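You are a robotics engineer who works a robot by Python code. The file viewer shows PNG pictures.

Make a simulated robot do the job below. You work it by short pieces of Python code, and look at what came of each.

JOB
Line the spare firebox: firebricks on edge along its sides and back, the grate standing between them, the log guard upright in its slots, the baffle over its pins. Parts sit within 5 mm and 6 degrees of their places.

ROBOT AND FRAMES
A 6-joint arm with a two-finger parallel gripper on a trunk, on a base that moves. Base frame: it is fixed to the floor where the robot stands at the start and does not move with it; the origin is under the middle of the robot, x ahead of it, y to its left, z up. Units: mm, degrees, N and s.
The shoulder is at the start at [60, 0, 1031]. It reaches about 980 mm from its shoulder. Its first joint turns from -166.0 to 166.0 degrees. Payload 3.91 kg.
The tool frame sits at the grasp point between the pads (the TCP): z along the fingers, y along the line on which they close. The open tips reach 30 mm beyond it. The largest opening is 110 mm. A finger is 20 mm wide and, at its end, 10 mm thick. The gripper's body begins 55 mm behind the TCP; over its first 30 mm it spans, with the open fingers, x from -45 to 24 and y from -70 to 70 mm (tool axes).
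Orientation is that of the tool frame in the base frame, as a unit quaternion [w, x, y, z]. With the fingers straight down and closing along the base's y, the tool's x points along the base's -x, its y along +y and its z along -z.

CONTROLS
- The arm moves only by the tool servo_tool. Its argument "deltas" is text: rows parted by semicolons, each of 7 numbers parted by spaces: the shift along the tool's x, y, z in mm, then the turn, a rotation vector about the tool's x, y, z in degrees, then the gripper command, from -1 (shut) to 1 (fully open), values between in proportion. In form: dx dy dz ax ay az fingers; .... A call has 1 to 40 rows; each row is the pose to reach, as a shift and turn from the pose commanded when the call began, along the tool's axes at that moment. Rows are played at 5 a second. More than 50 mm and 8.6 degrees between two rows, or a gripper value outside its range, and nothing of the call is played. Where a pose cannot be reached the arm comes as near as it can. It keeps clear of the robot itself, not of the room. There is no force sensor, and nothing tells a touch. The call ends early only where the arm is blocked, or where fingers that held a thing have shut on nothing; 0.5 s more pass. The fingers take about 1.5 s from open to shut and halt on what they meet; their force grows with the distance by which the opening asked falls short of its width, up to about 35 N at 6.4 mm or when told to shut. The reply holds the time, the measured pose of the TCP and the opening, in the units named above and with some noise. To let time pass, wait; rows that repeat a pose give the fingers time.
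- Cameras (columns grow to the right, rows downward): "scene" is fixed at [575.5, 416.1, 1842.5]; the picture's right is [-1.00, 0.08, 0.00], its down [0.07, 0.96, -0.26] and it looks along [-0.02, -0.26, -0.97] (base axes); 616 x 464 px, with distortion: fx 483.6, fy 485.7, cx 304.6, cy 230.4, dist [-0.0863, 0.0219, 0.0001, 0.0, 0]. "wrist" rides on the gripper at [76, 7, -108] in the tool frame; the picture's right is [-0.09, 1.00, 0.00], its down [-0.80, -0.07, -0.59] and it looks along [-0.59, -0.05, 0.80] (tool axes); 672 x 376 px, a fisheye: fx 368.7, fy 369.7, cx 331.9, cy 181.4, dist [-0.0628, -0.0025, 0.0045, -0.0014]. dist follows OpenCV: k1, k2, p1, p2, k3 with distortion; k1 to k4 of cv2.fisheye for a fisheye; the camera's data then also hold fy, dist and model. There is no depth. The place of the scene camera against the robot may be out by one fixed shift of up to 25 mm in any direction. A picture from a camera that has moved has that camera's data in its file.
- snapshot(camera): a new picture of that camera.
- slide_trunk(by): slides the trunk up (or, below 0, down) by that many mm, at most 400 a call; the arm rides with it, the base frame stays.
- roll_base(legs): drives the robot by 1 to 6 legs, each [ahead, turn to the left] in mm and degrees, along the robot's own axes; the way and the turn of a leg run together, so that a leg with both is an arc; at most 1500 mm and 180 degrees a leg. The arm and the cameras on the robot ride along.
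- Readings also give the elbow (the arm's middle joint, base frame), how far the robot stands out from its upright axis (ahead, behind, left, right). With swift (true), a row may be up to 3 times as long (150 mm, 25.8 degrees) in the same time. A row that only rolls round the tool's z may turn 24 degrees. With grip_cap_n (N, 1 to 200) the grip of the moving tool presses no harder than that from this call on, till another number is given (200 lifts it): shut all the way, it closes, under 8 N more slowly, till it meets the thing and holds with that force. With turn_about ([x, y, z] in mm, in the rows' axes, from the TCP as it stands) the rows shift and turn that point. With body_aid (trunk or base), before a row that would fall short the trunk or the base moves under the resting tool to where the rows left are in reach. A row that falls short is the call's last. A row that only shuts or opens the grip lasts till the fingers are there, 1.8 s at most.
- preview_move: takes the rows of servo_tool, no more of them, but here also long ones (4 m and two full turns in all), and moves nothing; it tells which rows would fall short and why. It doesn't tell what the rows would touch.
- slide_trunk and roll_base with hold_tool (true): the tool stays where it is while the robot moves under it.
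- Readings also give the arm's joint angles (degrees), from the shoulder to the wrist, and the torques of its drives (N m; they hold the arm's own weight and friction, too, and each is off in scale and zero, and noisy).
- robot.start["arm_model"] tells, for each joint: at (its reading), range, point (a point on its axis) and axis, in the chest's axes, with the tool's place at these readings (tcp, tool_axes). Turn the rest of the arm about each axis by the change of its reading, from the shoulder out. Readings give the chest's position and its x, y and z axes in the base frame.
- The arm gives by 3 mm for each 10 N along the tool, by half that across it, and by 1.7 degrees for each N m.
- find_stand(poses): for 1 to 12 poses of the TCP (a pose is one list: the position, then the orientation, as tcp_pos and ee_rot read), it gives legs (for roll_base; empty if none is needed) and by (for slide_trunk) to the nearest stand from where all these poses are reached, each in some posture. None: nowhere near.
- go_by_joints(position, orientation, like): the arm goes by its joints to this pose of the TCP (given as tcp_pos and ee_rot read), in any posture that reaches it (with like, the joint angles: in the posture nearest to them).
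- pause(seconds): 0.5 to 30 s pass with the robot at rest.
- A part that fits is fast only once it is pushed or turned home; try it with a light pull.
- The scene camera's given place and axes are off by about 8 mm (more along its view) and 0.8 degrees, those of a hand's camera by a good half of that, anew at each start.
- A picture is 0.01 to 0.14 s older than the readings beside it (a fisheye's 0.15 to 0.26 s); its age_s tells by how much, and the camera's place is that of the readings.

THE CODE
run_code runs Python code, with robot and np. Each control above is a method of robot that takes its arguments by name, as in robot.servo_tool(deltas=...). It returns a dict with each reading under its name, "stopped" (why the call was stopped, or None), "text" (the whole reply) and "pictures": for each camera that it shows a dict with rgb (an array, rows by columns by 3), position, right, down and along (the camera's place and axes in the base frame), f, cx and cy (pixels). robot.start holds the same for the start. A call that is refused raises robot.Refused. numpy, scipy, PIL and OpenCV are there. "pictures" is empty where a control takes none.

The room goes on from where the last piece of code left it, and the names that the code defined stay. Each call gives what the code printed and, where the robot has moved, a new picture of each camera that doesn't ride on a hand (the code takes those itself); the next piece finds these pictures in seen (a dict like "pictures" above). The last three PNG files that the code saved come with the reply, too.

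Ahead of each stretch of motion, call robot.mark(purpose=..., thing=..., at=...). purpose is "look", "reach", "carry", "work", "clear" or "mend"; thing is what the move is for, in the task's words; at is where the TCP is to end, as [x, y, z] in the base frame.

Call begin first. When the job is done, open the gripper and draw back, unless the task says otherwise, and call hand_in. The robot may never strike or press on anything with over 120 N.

Request:
begin()

```text
The code runs in /workdir/runs/start0.
time: 0.0
tcp_pos: [375.6, -210.3, 1106.2]
ee_rot: [0.0, 0.0, 1.0, 0.0]
finger_gap: 109.8
joint angles: [33.7, -1.6, 0.0, 116.4, 0.0, 65.3, -33.7]
joint torques: [-0.23, -9.53, 0.02, -8.5, 0.0, 0.06, 0.08]
elbow: [80.3, -14.6, 1431.6]
trunk travel left (down, up): [-456.0, 154.0]
robot x, y, heading: [-3.2, 1.1, 0.2]
stands out: [430.0, 260.0, 263.0, 280.0]
chest position: [-0.1, -0.6, 1030.0]
chest axes: [[1.0, 0.0, 0.0], [0.0, 1.0, 0.0], [0.0, 0.0, 1.0]]
at 0 s; pictures: scene
```

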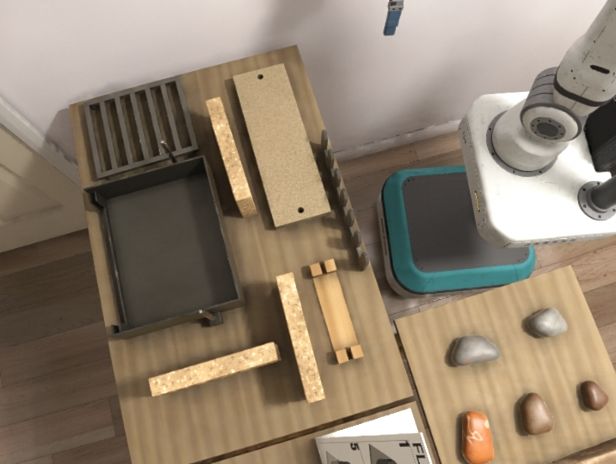

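```python
import numpy as np, cv2
from PIL import Image
s=robot.start
print(s.keys())
print(s['text'])
print(s['arm_model'])
p=s['pictures']['scene']
print({k:v for k,v in p.items() if k!='rgb'})
im=Image.fromarray(p['rgb']); im.save('s0.png')
im.crop((50,30,430,440)).resize((1330,1435),Image.LANCZOS).save('s0big.png')
r=robot.snapshot(camera='wrist')
w=r['pictures']['wrist']
print({k:v for k,v in w.items() if k!='rgb'})
Image.fromarray(w['rgb']).resize((1344,752),Image.LANCZOS).save('w0.png')
```

```text
dict_keys(['stopped', 'text', 'time', 'tcp_pos', 'ee_rot', 'finger_gap', 'joint angles', 'joint torques', 'elbow', 'trunk travel left (down, up)', 'robot x, y, heading', 'stands out', 'chest position', 'chest axes', 'pictures', 'arm_model'])
time: 0.0
tcp_pos: [375.6, -210.3, 1106.2]
ee_rot: [0.0, 0.0, 1.0, 0.0]
finger_gap: 109.8
joint angles: [33.7, -1.6, 0.0, 116.4, 0.0, 65.3, -33.7]
joint torques: [-0.23, -9.53, 0.02, -8.5, 0.0, 0.06, 0.08]
elbow: [80.3, -14.6, 1431.6]
trunk travel left (down, up): [-456.0, 154.0]
robot x, y, heading: [-3.2, 1.1, 0.2]
stands out: [430.0, 260.0, 263.0, 280.0]
chest position: [-0.1, -0.6, 1030.0]
chest axes: [[1.0, 0.0, 0.0], [0.0, 1.0, 0.0], [0.0, 0.0, 1.0]]
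{'at': [33.72, -1.64, 0.0, 116.38, -0.01, 65.26, -33.72], 'range': [[-164.0, 164.0], [-84.0, 118.0], [0.0, 0.0], [2.0, 147.0], [-164.0, 164.0], [-115.0, 115.0], [-172.0, 172.0]], 'point': [[60.0, 0.0, -159.8], [60.0, 0.0, 0.2], [57.1, 1.9, 120.1], [81.9, -14.6, 401.1], [184.5, -83.1, 385.9], [374.5, -210.0, 280.5], [374.5, -210.0, 210.5]], 'axis': [[0.0, 0.0, -1.0], [0.5551, 0.8318, 0.0], [0.0, 0.0, 0.0], [0.5551, 0.8318, 0.0], [0.7554, -0.5042, -0.4185], [0.5551, 0.8318, -0.0001], [-0.0001, 0.0, -1.0]], 'slides': [False, False, False, False, False, False, False], 'tcp': [374.5, -210.0, 75.5], 'tool_axes': [[-1.0, 0.0, 0.0001], [0.0, 1.0, 0.0], [-0.0001, 0.0, -1.0]]}
{'position': array([ 575.5,  416.1, 1842.5]), 'right': array([-0.9971,  0.0768,  0.    ]), 'down': array([ 0.0742,  0.9633, -0.2579]), 'along': array([-0.0198, -0.2571, -0.9662]), 'f': 483.6, 'cx': 304.6, 'cy': 230.4, 'fy': 485.7, 'dist': array([-0.0863,  0.0219,  0.0001,  0.    ,  0.    ]), 'model': 'radial', 'age_s': 0.049}
{'position': array([ 299.6, -202.3, 1215.2]), 'right': array([8.96e-02, 9.96e-01, 1.00e-04]), 'down': array([ 0.8006, -0.072 ,  0.5949]), 'along': array([ 0.5925, -0.0532, -0.8038]), 'f': 368.7, 'cx': 331.9, 'cy': 181.4, 'fy': 369.7, 'dist': array([-0.0628, -0.0025,  0.0045, -0.0014]), 'model': 'fisheye', 'age_s': 0.178}
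at 0 s; pictures: s0.png, s0big.png, w0.png
```

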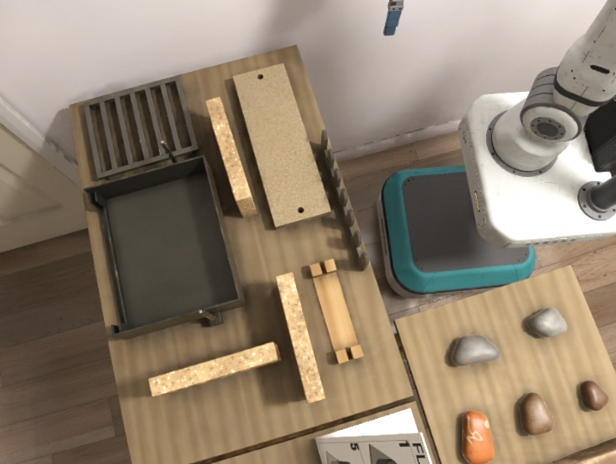

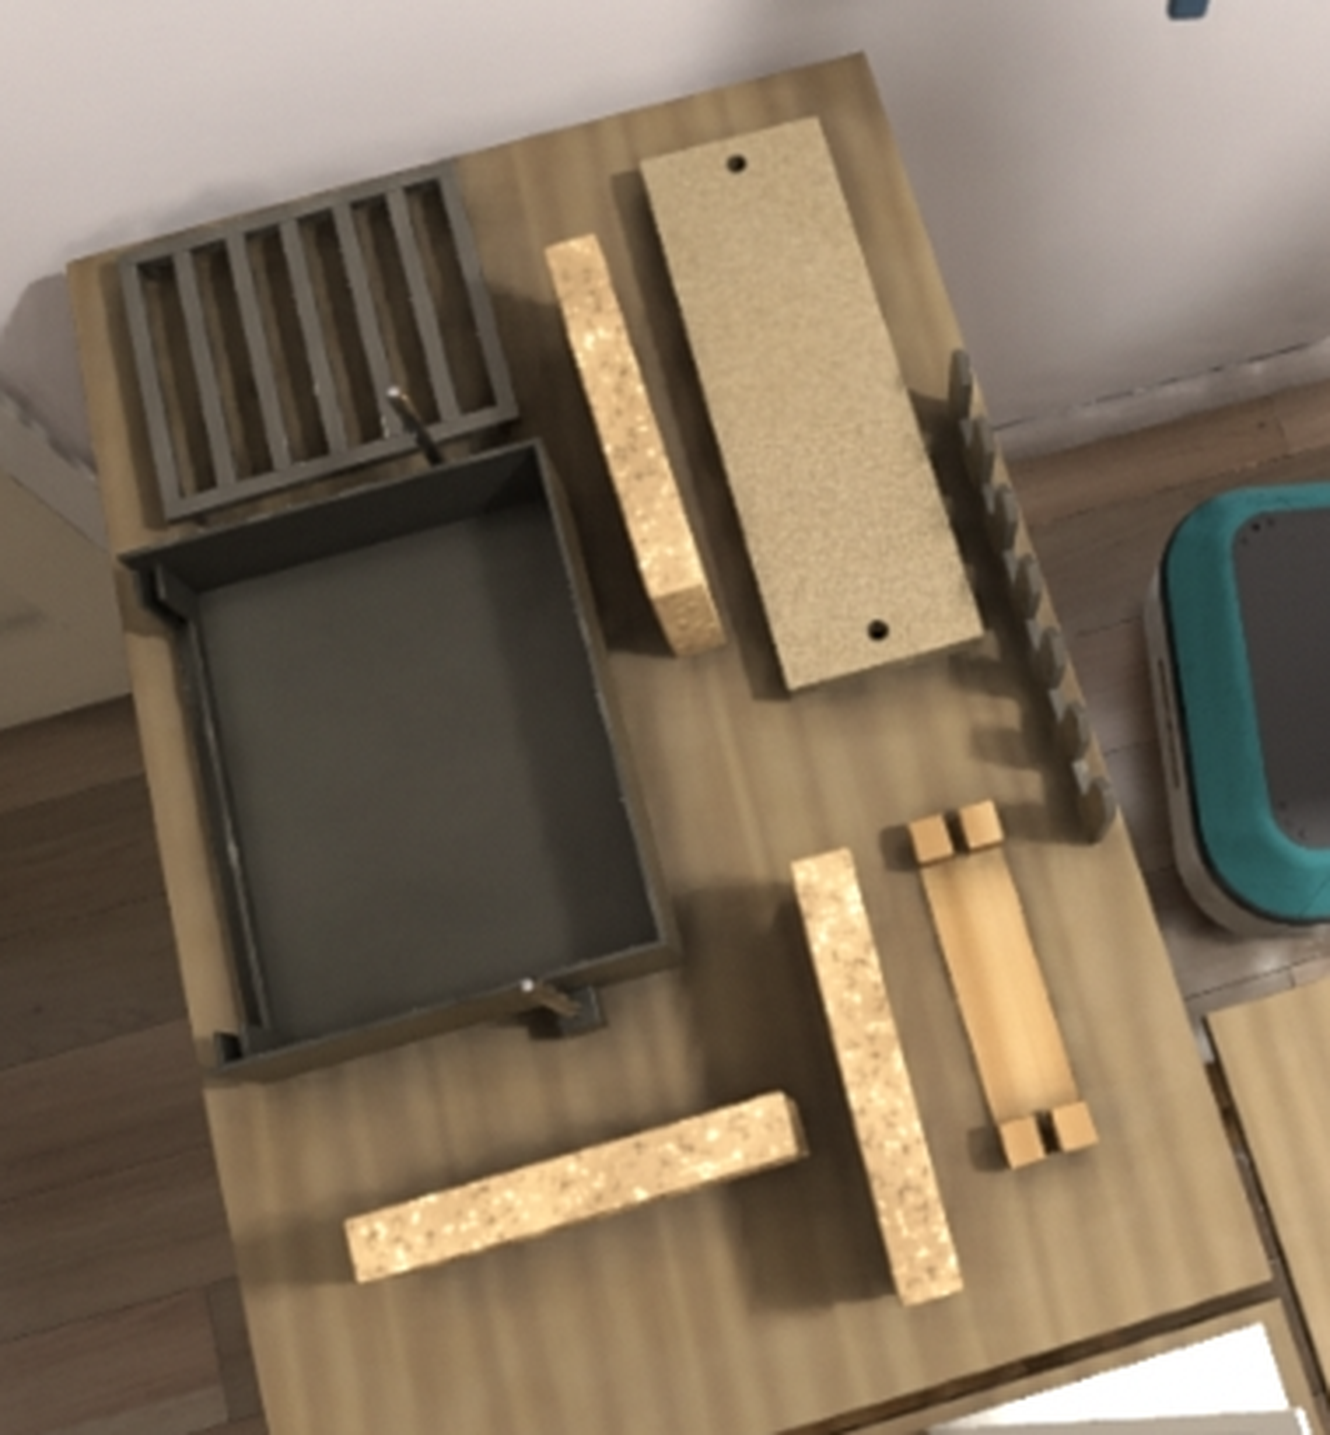

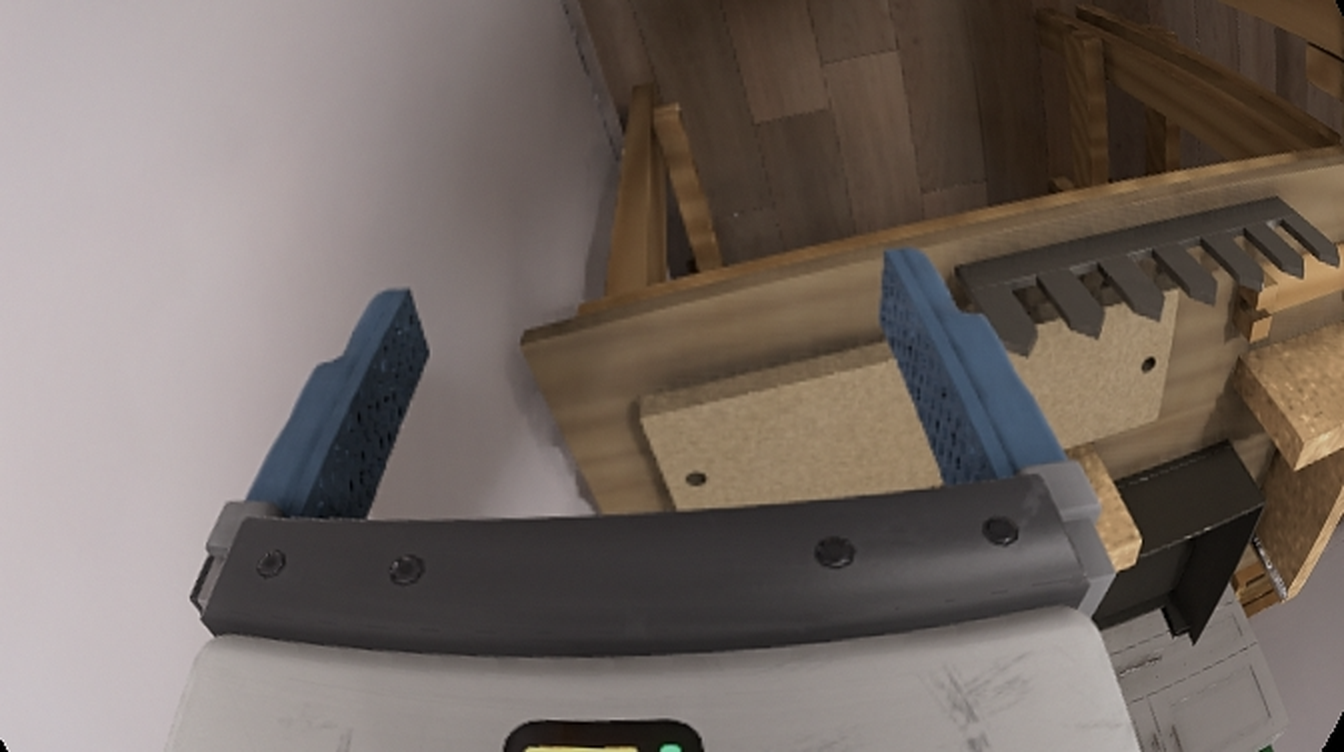

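```python
from scipy.spatial.transform import Rotation as Rot
def grab(cam,n=6):
    acc=None; P=[]
    for i in range(n):
        r=robot.snapshot(camera=cam); p=r['pictures'][cam]
        acc=p['rgb'].astype(float) if acc is None else acc+p['rgb']
        P.append(p)
    q=dict(P[-1]); q['rgb']=(acc/n).round().astype(np.uint8); q['f32']=(acc/n).astype(np.float32)
    for k in ['position','right','down','along']:
        q[k]=np.mean([np.array(pp[k],float) for pp in P],0)
    q['r']={k:v for k,v in r.items() if k!='pictures'}
    return q
def camR(p):
    R=np.array([p['right'],p['down'],p['along']],float).T
    U,_,Vt=np.linalg.svd(R); return U@Vt
def Kof(p): return np.array([[p['f'],0,p['cx']],[0,p['fy'],p['cy']],[0,0,1.]])
def ray(p,uv):
    uv=np.array(uv,float).reshape(-1,1,2)
    if p['model']=='fisheye': n=cv2.fisheye.undistortPoints(uv,Kof(p),np.array(p['dist'],float))
    else: n=cv2.undistortPointsIter(uv,Kof(p),np.array(p['dist'],float),None,None,(3,50,1e-9))
    n=n.reshape(-1,2); d=np.c_[n,np.ones(len(n))]@camR(p).T
    return d/np.linalg.norm(d,axis=1)[:,None]
def proj(p,X):
    X=np.array(X,float).reshape(-1,3); c=(X-p['position'])@camR(p)
    if p['model']=='fisheye':
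        r=np.hypot(c[:,0],c[:,1]); th=np.arctan2(r,c[:,2]); k=p['dist']
        td=th*(1+k[0]*th**2+k[1]*th**4+k[2]*th**6+k[3]*th**8)
        x=c[:,0]/np.maximum(r,1e-9)*td; y=c[:,1]/np.maximum(r,1e-9)*td
        return np.c_[p['f']*x+p['cx'],p['fy']*y+p['cy']]
    return cv2.projectPoints(c,np.zeros(3),np.zeros(3),Kof(p),np.array(p['dist'],float))[0].reshape(-1,2)
def onz(p,uv,z):
    d=ray(p,uv); o=np.array(p['position'],float); return o+d*((z-o[2])/d[:,2])[:,None]
def tri(*obs):
    A=np.zeros((3,3));b=np.zeros(3)
    for p,uv in obs:
        d=ray(p,uv)[0];M=np.eye(3)-np.outer(d,d);A+=M;b+=M@p['position']
    X=np.linalg.solve(A,b)
    res=[np.linalg.norm(np.cross(ray(p,uv)[0],X-p['position'])) for p,uv in obs]
    return X.round(1),np.round(res,1)
def crop(p,box,k,name,gamma=1.0,grid=10,pts=None,lines=None):
    x0,y0,x1,y1=box
    a=p['f32'] if 'f32' in p else p['rgb'].astype(np.float32)
    a=255*(np.clip(a,0,255)/255)**gamma
    M=np.array([[1/k,0,x0],[0,1/k,y0]],np.float32)
    o=cv2.warpAffine(a,M,(int((x1-x0)*k),int((y1-y0)*k)),flags=cv2.INTER_CUBIC|cv2.WARP_INVERSE_MAP)
    o=np.ascontiguousarray(np.clip(o,0,255).astype(np.uint8))
    if grid:
        for x in range(int(np.ceil(x0/grid))*grid,x1,grid):
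            X=int((x-x0)*k); cv2.line(o,(X,0),(X,8),(255,255,0),1); cv2.putText(o,str(x),(X-12,20),0,0.38,(255,255,0),1)
        for y in range(int(np.ceil(y0/grid))*grid,y1,grid):
            Y=int((y-y0)*k); cv2.line(o,(0,Y),(8,Y),(255,255,0),1); cv2.putText(o,str(y),(10,Y+4),0,0.38,(255,255,0),1)
    if pts is not None:
        for u,v in pts: cv2.circle(o,(int(round((u-x0)*k)),int(round((v-y0)*k))),3,(255,0,0),1)
    if lines is not None:
        for L in lines:
            q=((np.array(L)-[x0,y0])*k*16).round().astype(np.int32); cv2.polylines(o,[q],False,(0,255,255),1,cv2.LINE_AA,4)
    Image.fromarray(o).save(name)
np.set_printoptions(suppress=True,precision=2,linewidth=150)
S0=grab('scene',10); W0=grab('wrist',8)
print(S0['r']['time'],W0['r'])
print(tri((S0,(260.3,76.3)),(W0,(347.6,239))))
print(tri((S0,(300.5,209.7)),(W0,(574,181.8))))
print(tri((S0,(296.5,45)),(W0,(261,172))))
crop(S0,(60,120,270,350),6,'a.png',0.6)
crop(S0,(250,110,400,420),5,'b.png',0.8)
crop(W0,(440,60,672,340),5,'c.png',0.7)
```

```text
Traceback (most recent call last):
  File "code2", line 61, in <module>
    print(S0['r']['time'],W0['r'])
          ~~~~~~~^^^^^^^^
KeyError: 'time'
at 0 s; pictures: none, as the robot has not moved
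```

```python
print(W0['r'])
print(tri((S0,(260.3,76.3)),(W0,(347.6,239))))
print(tri((S0,(300.5,209.7)),(W0,(574,181.8))))
print(tri((S0,(296.5,45)),(W0,(261,172))))
crop(S0,(60,120,270,350),6,'a.png',0.6)
crop(S0,(250,110,400,420),5,'b.png',0.8)
crop(W0,(440,60,672,340),5,'c.png',0.7)
```

```text
{'stopped': None, 'text': 'taken', 'taken': ''}
(array([ 630.4, -209. ,  885.6]), array([4.6, 4.6]))
(array([567.7, 110.5, 882. ]), array([8.4, 8.4]))
(array([ 541. , -307.4,  854.2]), array([3.6, 3.6]))
at 0 s; pictures: a.png, b.png, c.png
```

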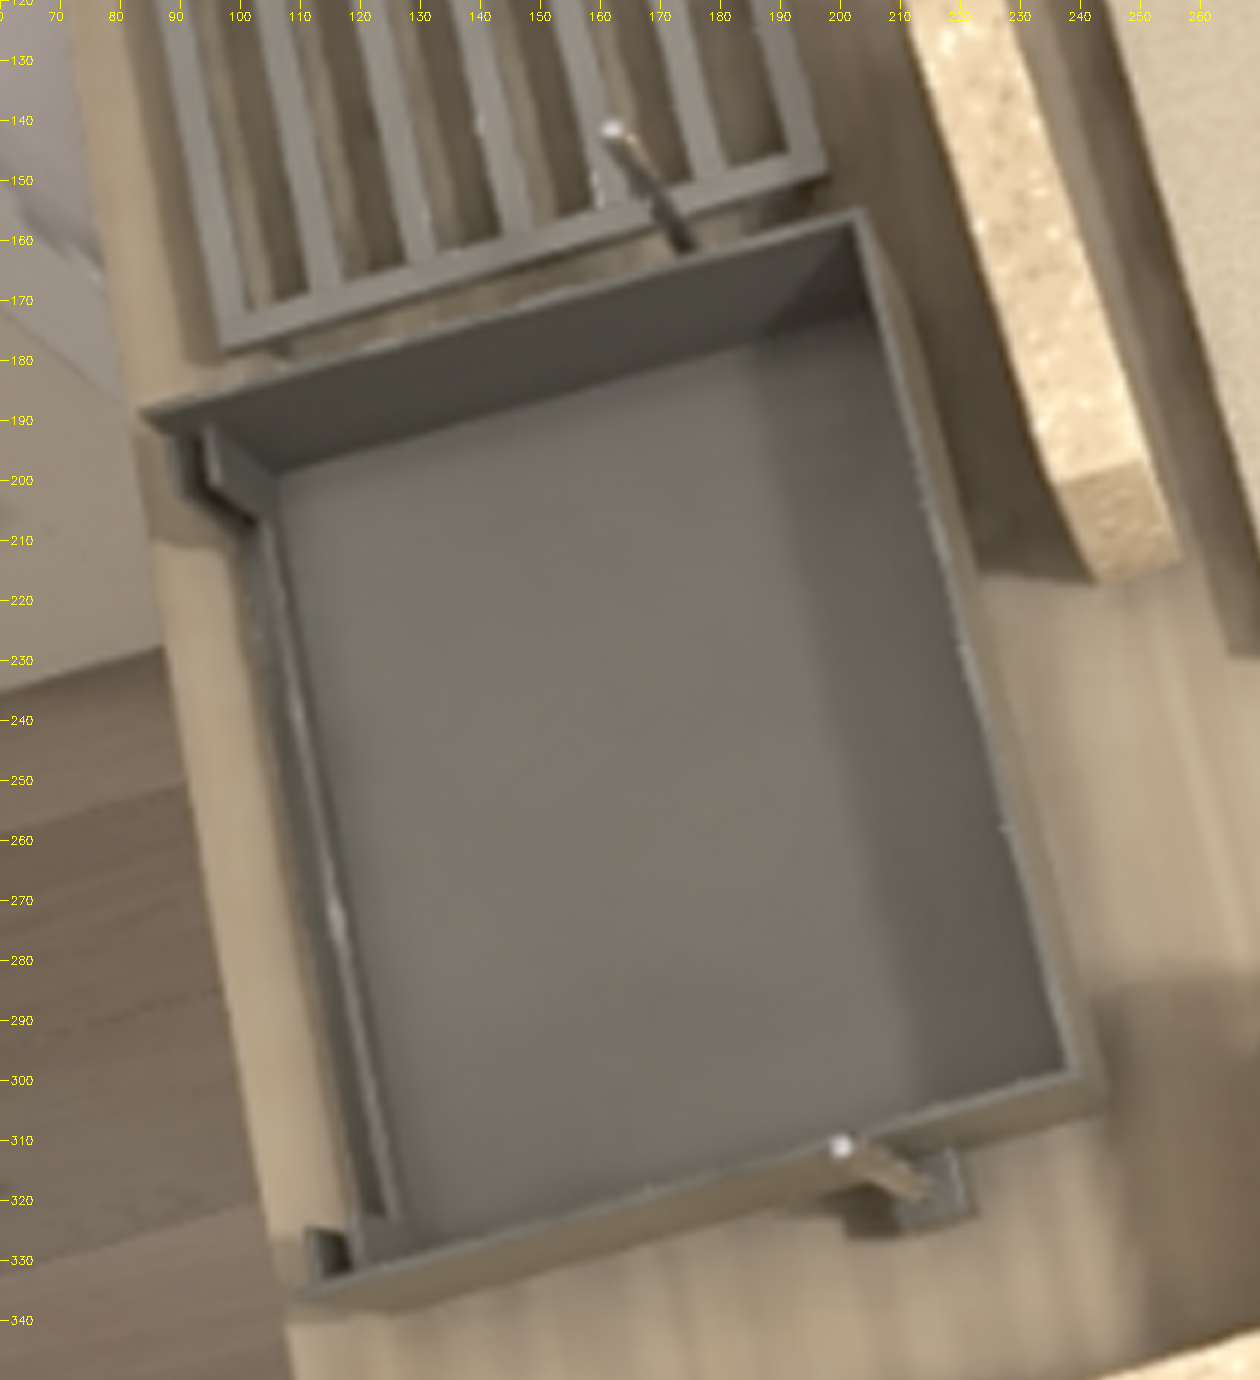

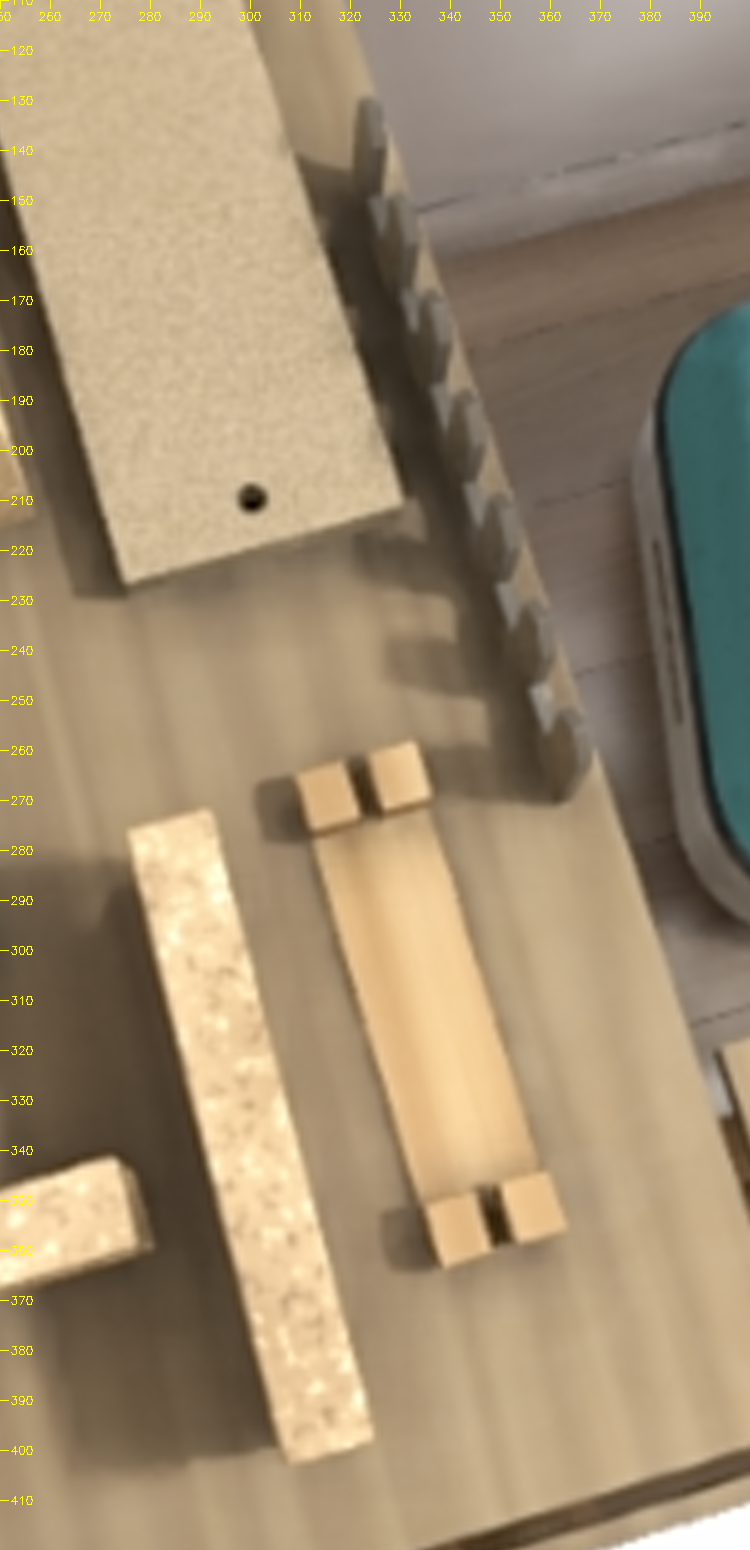

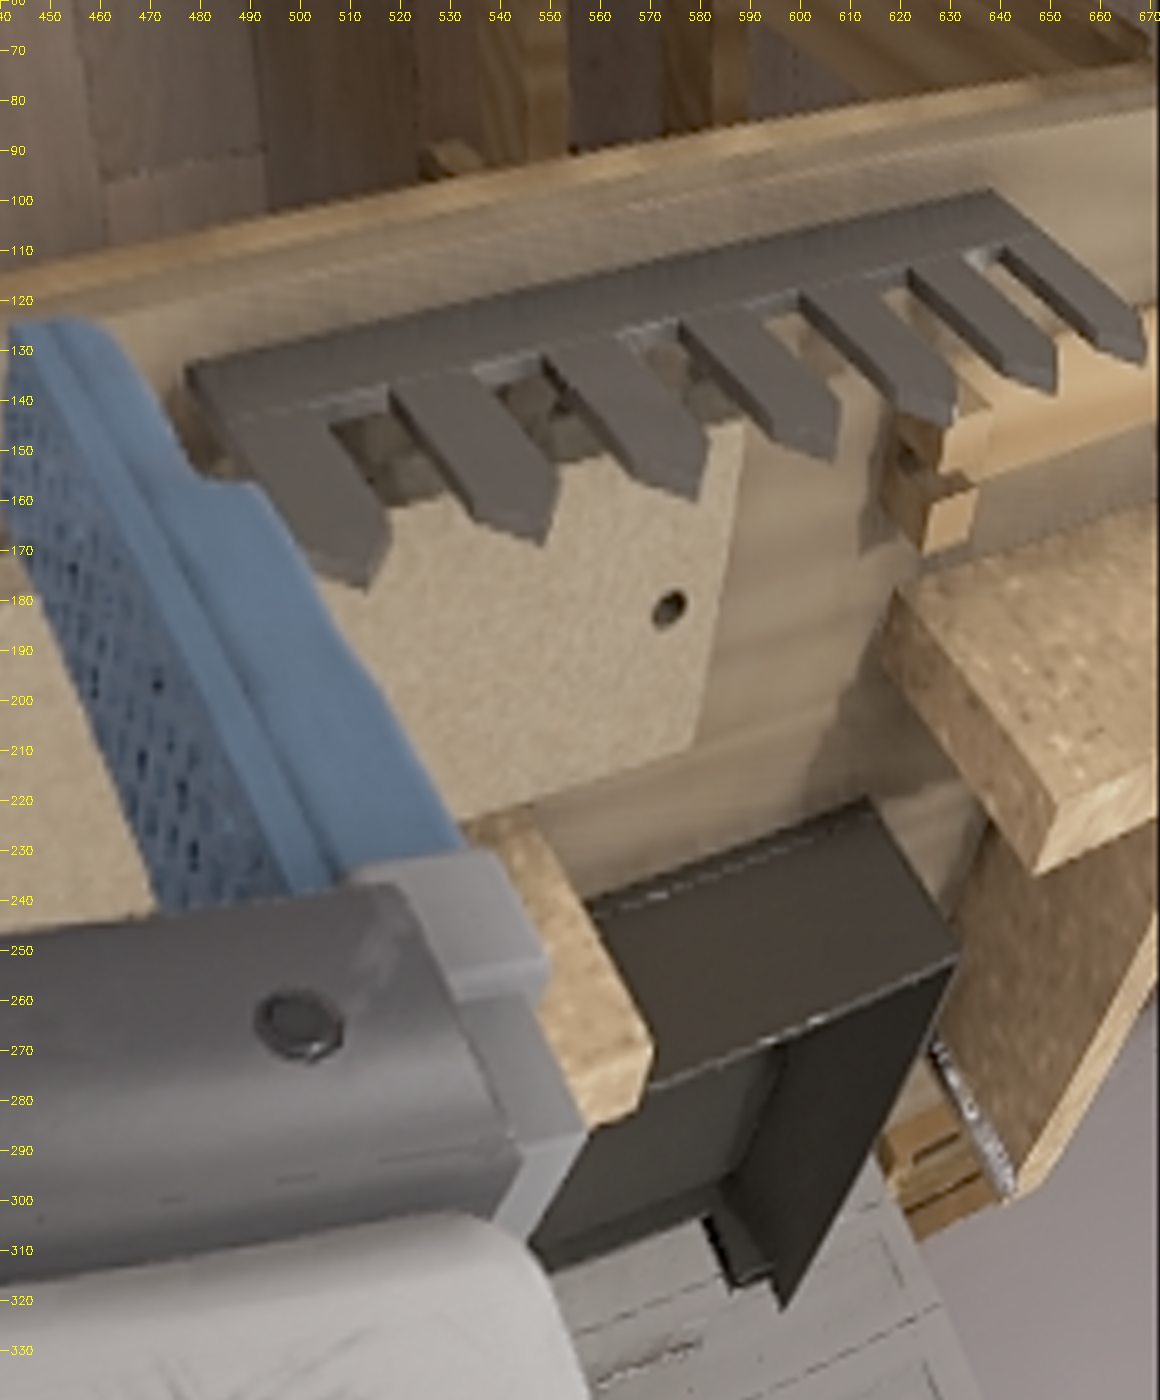

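```python
print('box back-left top',tri((S0,(239.5,299.5)),(W0,(632,251))))
print('box front-left top',tri((S0,(110.5,336)),(W0,(596.5,322))))
print('box back-left bottom',tri((S0,(244.5,304.5)),(W0,(613.5,219))))
print('brick B top',tri((S0,(275.5,275.8)),(W0,(647,235))))
print('brick B top',tri((S0,(292.3,271.7)),(W0,(652,220))))
print('pin top',tri((S0,(200.2,311)),(W0,(642,297))))
print('brick A top',tri((S0,(236,200.5)),(W0,(567,281))))
print('brick A top',tri((S0,(250.5,196.5)),(W0,(570.5,270))))
print('baffle',tri((S0,(275,227)),(W0,(578.5,209))),tri((S0,(330.7,211)),(W0,(589,144))))
print('guard tip',tri((S0,(324,130)),(W0,(513.5,177))),tri((S0,(365,257)),(W0,(668,132))))
print('guard foot',tri((S0,(365,269)),(W0,(638,97.5))))
crop(S0,(60,30,310,230),5,'a.png',0.7)
crop(S0,(130,255,380,420),5,'b.png',1.3)
crop(S0,(300,390,450,464),7,'c.png',1.0)
```

```text
box back-left top (array([698.5, 291.4, 927.5]), array([10.4, 10.4]))
box front-left top (array([945.9, 341.4, 925.7]), array([10.5, 10.5]))
box back-left bottom (array([697.8, 292.7, 844.9]), array([8.8, 8.8]))
brick B top (array([625. , 258.1, 959.3]), array([8.8, 8.8]))
brick B top (array([594.2, 252.5, 957.6]), array([9.4, 9.4]))
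pin top (array([757.3, 316.5, 997.1]), array([8.1, 8.1]))
brick A top (array([689.8, 106.2, 958.4]), array([6.9, 6.9]))
brick A top (array([661.9, 100.2, 959.1]), array([7.6, 7.6]))
baffle (array([622.8, 142.8, 880. ]), array([8.3, 8.3])) (array([506.5, 118.3, 882. ]), array([9.3, 9.3]))
guard tip (array([505.4, -35. , 943.6]), array([5.6, 5.6])) (array([455.5, 232. , 935.7]), array([10.7, 10.7]))
guard foot (array([446.8, 239.9, 849.7]), array([11.6, 11.6]))
at 0 s; pictures: a.png, b.png, c.png
```

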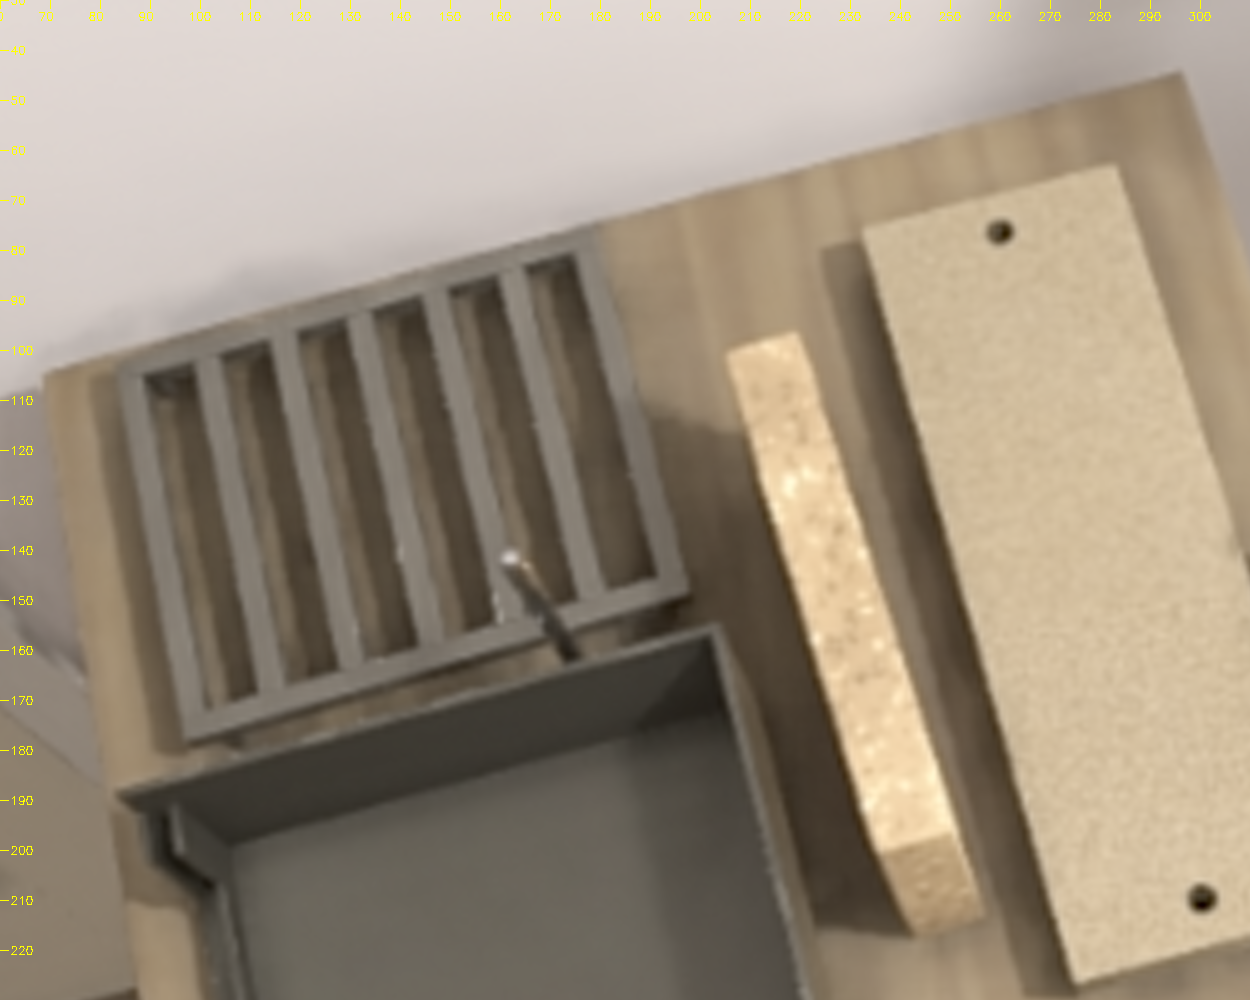

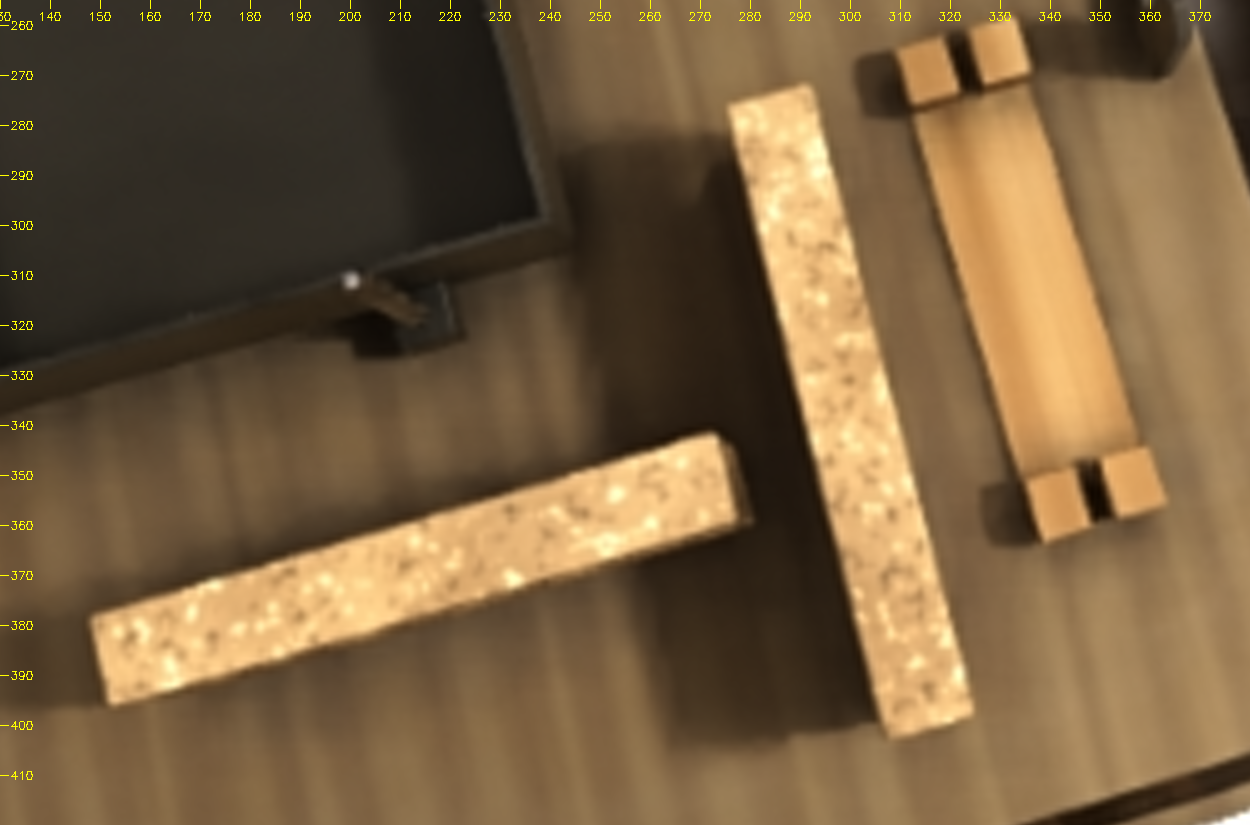

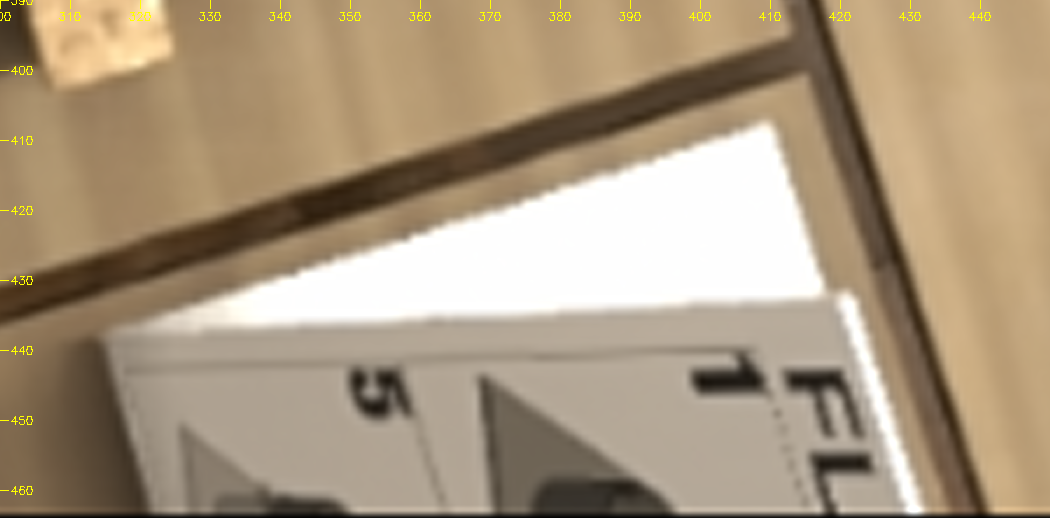

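```python
def show(name,uvs,z,p=None):
    p=p or S0
    X=onz(p,uvs,z); n=len(X)
    print(name,'\n',X.round(1),'centre',X.mean(0).round(1))
    print('  sides',[(round(np.linalg.norm(X[(i+1)%n]-X[i]),1),round(np.degrees(np.arctan2(*(X[(i+1)%n]-X[i])[1::-1])),1)) for i in range(n if n>2 else 1)])
    return X
show('A',[(205.2,100.6),(219.2,96.2),(250.5,196.5),(236,200.5)],960)
show('B',[(275.6,275.9),(292.3,271.6),(324.8,397.7),(307.5,402.8)],960)
show('C',[(148,378.2),(273.5,341.2),(277.8,359.6),(151.8,396.4)],960)
show('box',[(83,188),(204,154.5),(240.3,299.8),(110.5,336)],928)
show('boxfloor',[(106,199),(207,172)],853)
show('grate',[(83.3,102.5),(178,75.5),(197.7,148.3),(96.7,178)],885)
show('baffle',[(232.5,75.8),(283,62.8),(330.7,211),(275,227)],878)
show('holes',[(260,76.3),(300.4,209.7)],878)
show('pins',[(162,141.5),(200.2,311)],1000)
show('guard',[(324,130),(365,257)],938)
show('table',[(68.5,104.5),(296.5,44.5),(413,395)],848)
```

```text
A 
 [[ 740.  -108.6  960. ]
 [ 710.9 -116.3  960. ]
 [ 656.2  106.1  960. ]
 [ 684.5  112.   960. ]] centre [697.9  -1.7 960. ]
  sides [(np.float64(30.1), np.float64(-165.2)), (np.float64(229.0), np.float64(103.8)), (np.float64(28.9), np.float64(11.8)), (np.float64(227.5), np.float64(-75.9))]
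B 
 [[617.4 263.4 960. ]
 [586.1 257.7 960. ]
 [545.4 484.1 960. ]
 [576.1 490.3 960. ]] centre [581.3 373.9 960. ]
  sides [(np.float64(31.8), np.float64(-169.8)), (np.float64(230.0), np.float64(100.2)), (np.float64(31.4), np.float64(11.3)), (np.float64(230.6), np.float64(-79.7))]
C 
 [[855.2 429.3 960. ]
 [628.5 380.6 960. ]
 [623.  413.1 960. ]
 [848.7 460.8 960. ]] centre [738.8 420.9 960. ]
  sides [(np.float64(231.8), np.float64(-167.9)), (np.float64(33.0), np.float64(99.8)), (np.float64(230.7), np.float64(11.9)), (np.float64(32.1), np.float64(-78.4))]
box 
 [[1001.2   49.   928. ]
 [ 750.5   -3.4  928. ]
 [ 688.4  298.3  928. ]
 [ 936.5  348.8  928. ]] centre [844.1 173.1 928. ]
  sides [(np.float64(256.0), np.float64(-168.2)), (np.float64(308.0), np.float64(101.6)), (np.float64(253.2), np.float64(11.5)), (np.float64(306.7), np.float64(-77.8))]
boxfloor 
 [[983.   48.8 853. ]
 [759.    4.3 853. ]] centre [871.   26.6 853. ]
  sides [(np.float64(228.3), np.float64(-168.8))]
grate 
 [[1031.9 -174.3  885. ]
 [ 815.3 -223.1  885. ]
 [ 772.2  -38.8  885. ]
 [ 992.    11.4  885. ]] centre [ 902.8 -106.2  885. ]
  sides [(np.float64(222.1), np.float64(-167.3)), (np.float64(189.3), np.float64(103.2)), (np.float64(225.5), np.float64(12.9)), (np.float64(190.0), np.float64(-77.9))]
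baffle 
 [[ 691.9 -215.8  878. ]
 [ 574.8 -240.5  878. ]
 [ 498.2  122.   878. ]
 [ 616.2  147.5  878. ]] centre [595.3 -46.7 878. ]
  sides [(np.float64(119.7), np.float64(-168.1)), (np.float64(370.5), np.float64(101.9)), (np.float64(120.7), np.float64(12.2)), (np.float64(371.1), np.float64(-78.2))]
holes 
 [[ 629.3 -209.2  878. ]
 [ 561.1  114.3  878. ]] centre [595.2 -47.4 878. ]
  sides [(np.float64(330.6), np.float64(101.9))]
pins 
 [[ 817.2   -4.2 1000. ]
 [ 750.1  321.8 1000. ]] centre [ 783.7  158.8 1000. ]
  sides [(np.float64(332.8), np.float64(101.6))]
guard 
 [[500.8 -33.8 938. ]
 [445.9 236.5 938. ]] centre [473.4 101.4 938. ]
  sides [(np.float64(275.8), np.float64(101.5))]
table 
 [[1085.2 -195.4  848. ]
 [ 539.2 -309.3  848. ]
 [ 367.2  502.3  848. ]] centre [663.8  -0.8 848. ]
  sides [(np.float64(557.8), np.float64(-168.2)), (np.float64(829.6), np.float64(102.0)), (np.float64(1001.1), np.float64(-44.2))]
at 0 s; pictures: none, as the robot has not moved
```

```python
TH=np.radians(11.8); U=np.array([np.cos(TH),np.sin(TH),0]); V=np.array([-np.sin(TH),np.cos(TH),0]); Z=np.array([0,0,1.])
def uv(X): X=np.array(X,float); return np.stack([X@U,X@V,X[...,2]],-1)
def xy(u,v,z): return u*U+v*V+z*Z
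print('side table',uv(onz(S0,[(395,320),(570,265)],848)))
print('table',uv(onz(S0,[(68.5,104.5),(296.5,44.5),(413,395)],848)))
print('chest',onz(S0,[(461,125),(478,232),(500,247),(480,96)],870))
print('base',onz(S0,[(380,195),(392,280),(410,294),(400,168)],280))
print('wall foot',uv(onz(S0,[(340,163),(455,137)],0)))
print('wall foot W',uv(onz(W0,[(290,5),(308,60)],0)))
print('legs W',uv(onz(W0,[(322,43),(333,53),(520,8),(540,5)],0)))
def Rdown(yaw):
    # yaw 0: tool x along -X, y along +Y
    return Rot.from_euler('z',yaw,degrees=True).as_matrix()@np.diag([-1.,1,-1])
def quat(R): q=Rot.from_matrix(R).as_quat(); return [q[3],q[0],q[1],q[2]]
def pose(p,R): return [float(a) for a in list(p)+quat(R)]
P=[pose((698,-2,960),Rdown(101.8)),pose((865,40,965),Rdown(11.8)),pose((739,421,960),Rdown(11.8)),pose((812,300,1070),Rdown(11.8)),pose((903,-106,890),Rdown(101.8)),pose((960,196,930),Rdown(101.8)),pose((960,196,1030),Rdown(101.8)),pose((473,101,925),Rdown(101.8))]
print(robot.find_stand(poses=P)['text'])
print(robot.find_stand(poses=P[:5])['text'])
print(robot.find_stand(poses=P[:7])['text'])
for i in range(4):
    w=robot.snapshot(camera='wrist')['pictures']['wrist']; print(w['position'],w['along']*100,w['right']*100)
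crop(S0,(360,0,616,330),4,'a.png',0.8,grid=20)
crop(W0,(250,0,672,190),3,'b.png',0.6,grid=20)
```

```text
side table [[449.83 267.06 848.  ]
 [ 49.65 266.73 848.  ]]
table [[1022.28 -413.17  848.  ]
 [ 464.51 -413.04  848.  ]
 [ 462.13  416.58  848.  ]]
chest [[ 187.56  -58.41  870.  ]
 [ 192.32  188.74  870.  ]
 [ 150.84  224.34  870.  ]
 [ 130.54 -128.24  870.  ]]
base [[ 276.84 -104.29  280.  ]
 [ 271.6   188.71  280.  ]
 [ 218.45  238.85  280.  ]
 [ 195.27 -197.35  280.  ]]
wall foot [[ 292.12 -415.82    0.  ]
 [-209.49 -394.94   -0.  ]]
wall foot W [[ 388.1  -443.81    0.  ]
 [ 595.25 -449.27    0.  ]]
legs W [[ 550.56 -384.92    0.  ]
 [ 596.26 -360.16    0.  ]
 [ 570.75  348.89    0.  ]
 [ 567.28  441.89    0.  ]]
legs: [[375.0, 0.0], [0.0, 15.0]]
by: -200.0
legs: [[225.0, 0.0]]
by: 100.0
legs: [[0.0, 11.3], [382.4, 0.0], [0.0, 3.7]]
by: -200.0
[ 299.6 -202.3 1215.2] [ 59.25  -5.32 -80.38] [ 8.96 99.6   0.01]
[ 299.6 -202.3 1215.2] [ 59.25  -5.32 -80.38] [ 8.96 99.6   0.01]
[ 299.6 -202.3 1215.2] [ 59.25  -5.32 -80.38] [ 8.96 99.6   0.01]
[ 299.6 -202.3 1215.2] [ 59.25  -5.32 -80.38] [ 8.96 99.6   0.01]
at 0 s; pictures: scene, a.png, b.png
```

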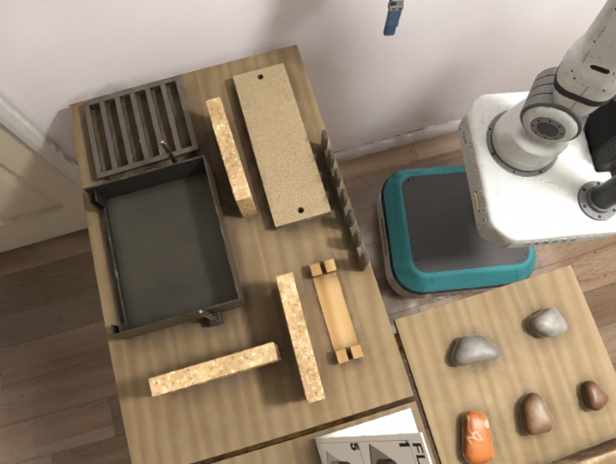

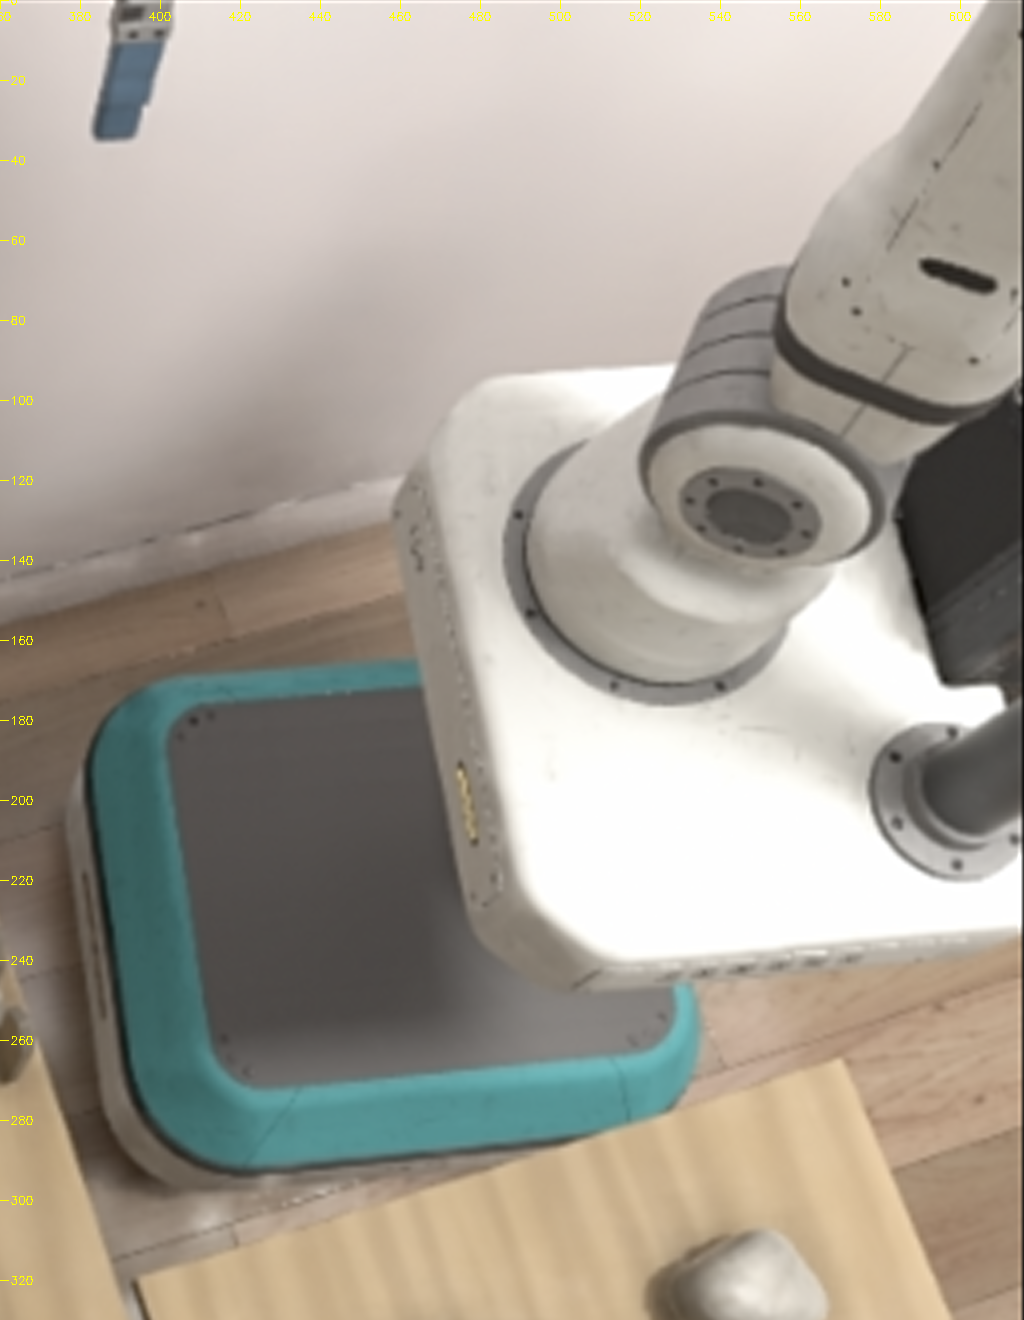

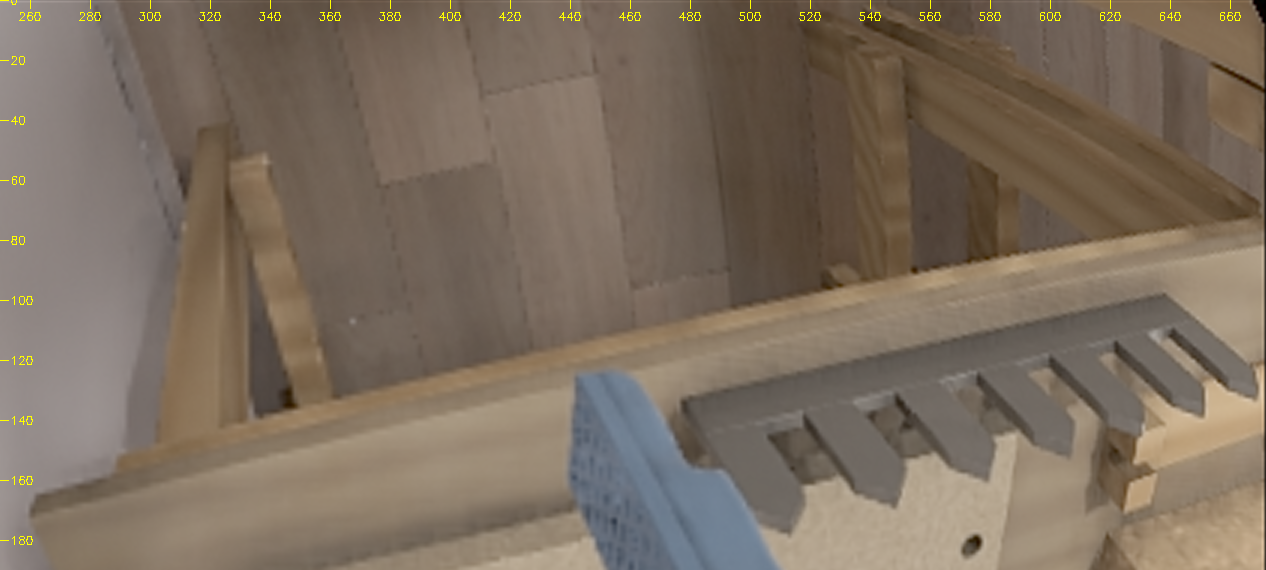

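```python
from scipy.spatial.transform import Slerp
def Rq(q): return Rot.from_quat([q[1],q[2],q[3],q[0]]).as_matrix()
class St: pass
st=St(); st.p=np.array([375.3,-209.8,1106.5]); st.R=Rdown(0); st.g=1.0; st.last=robot.start
def gap2g(w): return float(np.clip(w/55.-1,-1,1))
def plan(wps,vmax=45,wmax=8.0,acc=14,blend=30,vend=None):
    # wps: list of (pos,R or None,gap or None); smooth blended path -> list of (p,R,g)
    P=[st.p.copy()];Rs=[st.R];G=[st.g]
    for w in wps:
        P.append(np.array(w[0],float)); Rs.append(Rs[-1] if len(w)<2 or w[1] is None else w[1]); G.append(G[-1] if len(w)<3 or w[2] is None else gap2g(w[2]))
    L=[0]
    for i in range(1,len(P)):
        a=np.degrees(Rot.from_matrix(Rs[i-1].T@Rs[i]).magnitude())
        L.append(L[-1]+max(np.linalg.norm(P[i]-P[i-1]),a*vmax/wmax,1e-3))
    L=np.array(L);P=np.array(P);sl=Slerp(L,Rot.from_matrix(np.array(Rs)));T=L[-1]
    def at(s):
        b=min(blend,s,T-s); ss=np.clip(s+np.linspace(-b,b,15),0,T)
        p=np.array([np.interp(ss,L,P[:,k]).mean() for k in range(3)])
        return p,sl(ss).mean().as_matrix(),float(np.interp(s,L,G))
    ss=np.linspace(0,T,2001); sm=(ss[1:]+ss[:-1])/2
    v=np.minimum(vmax,np.minimum(np.sqrt(2*acc*sm),np.sqrt(2*(vend or acc)*(T-sm))))
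    t=np.r_[0,np.cumsum(np.diff(ss)/v)]; n=max(1,int(np.ceil(t[-1])))
    return [at(np.interp(t[-1]*(i+1)/n,t,ss)) for i in range(n)]
def rows(path):
    out=[]
    for p,R,g in path:
        d=st.R.T@(p-st.p); a=Rot.from_matrix(st.R.T@R).as_rotvec(degrees=True)
        out.append(' '.join('%.3f'%x for x in list(d)+list(a))+' %.4f'%g)
    return '; '.join(out)
def status(r):
    e=np.array(r['tcp_pos'])-st.p; a=Rot.from_matrix(Rq(r['ee_rot'])@st.R.T).as_rotvec(degrees=True)
    print('t',r['time'],'stopped',r['stopped'],'tcp',r['tcp_pos'],'uv',uv(r['tcp_pos']).round(1),'err(uvz)',uv(e).round(1),'rot err',uv(a).round(2),'gap',r['finger_gap'])
    print('  q',r['joint angles'],'tau',r['joint torques'],'chest',r['chest position'],'base',r['robot x, y, heading'])
def play(path,**kw):
    r=robot.servo_tool(deltas=rows(path),**kw)
    st.p,st.R,st.g=path[-1]; st.last=r; status(r)
    if r['stopped']: print(r['text'])
    return r
def go(wps,kw={},**k): return play(plan(wps,**k),**kw)
def prev(wps,**k): print(robot.preview_move(deltas=rows(plan(wps,**k)))['text'])
def mark(purpose,thing,at): robot.mark(purpose=purpose,thing=thing,at=[round(float(a),1) for a in at])
IM={'S0':S0,'W0':W0}
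def shots(i,n=6):
    for c,k in (('scene','S'),('wrist','W')):
        q=grab(c,n); q['cmd']=(st.p.copy(),st.R.copy()); q['read']={a:b for a,b in st.last.items() if a!='pictures'}; IM[k+str(i)]=q
    w=IM['W'+str(i)]
    print('cam in cmd tool frame',st.R.T@(w['position']-st.p),Rot.from_matrix(st.R.T@camR(w)).as_rotvec(degrees=True))
    crop(w,(0,0,672,376),2,'w.png',0.75,grid=50)
    return IM['S'+str(i)],w
print(Rot.from_matrix(st.R.T@camR(W0)).as_rotvec(degrees=True))
wp=[((498,-2,1110),Rdown(101.8),70)]
prev(wp)
mark('reach','firebrick',(698,-2,960))
r=go(wp)
print(r['text'], r['pictures'].keys())
S1,W1=shots(1)
```

```text
[-27.61 -30.2   91.58]
every row is in reach
t 3.8 stopped None tcp [497.8, -2.0, 1109.4] uv [ 486.9 -103.8 1109.4] err(uvz) [-0.2  0.  -0.6] rot err [ 0.11  0.23 -0.28] gap 71.1
  q [0.3, 6.5, 0.0, 106.5, 0.0, 67.2, -101.9] tau [-0.2, -12.6, -0.02, -8.23, 0.1, -0.07, 0.14] chest [-0.2, -0.6, 1030.0] base [-3.2, 1.1, 0.2]
time: 3.8
tcp_pos: [497.8, -2.0, 1109.4]
ee_rot: [0.001, 0.775, -0.633, -0.002]
finger_gap: 71.1
joint angles: [0.3, 6.5, 0.0, 106.5, 0.0, 67.2, -101.9]
joint torques: [-0.2, -12.6, -0.02, -8.23, 0.1, -0.07, 0.14]
elbow: [143.0, -0.3, 1424.2]
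joints allow a turn about the tool's z of: [270.0, -70.0]
trunk travel left (down, up): [-456.0, 154.0]
robot x, y, heading: [-3.2, 1.1, 0.2]
stands out: [558.0, 260.0, 263.0, 263.0]
chest position: [-0.2, -0.6, 1030.0]
chest axes: [[1.0, 0.0, 0.0001], [0.0, 1.0, 0.0], [-0.0001, 0.0, 1.0]] dict_keys([])
cam in cmd tool frame [  76.71    6.42 -107.6 ] [-27.63 -30.15  91.73]
at 4 s; pictures: scene, w.png
```

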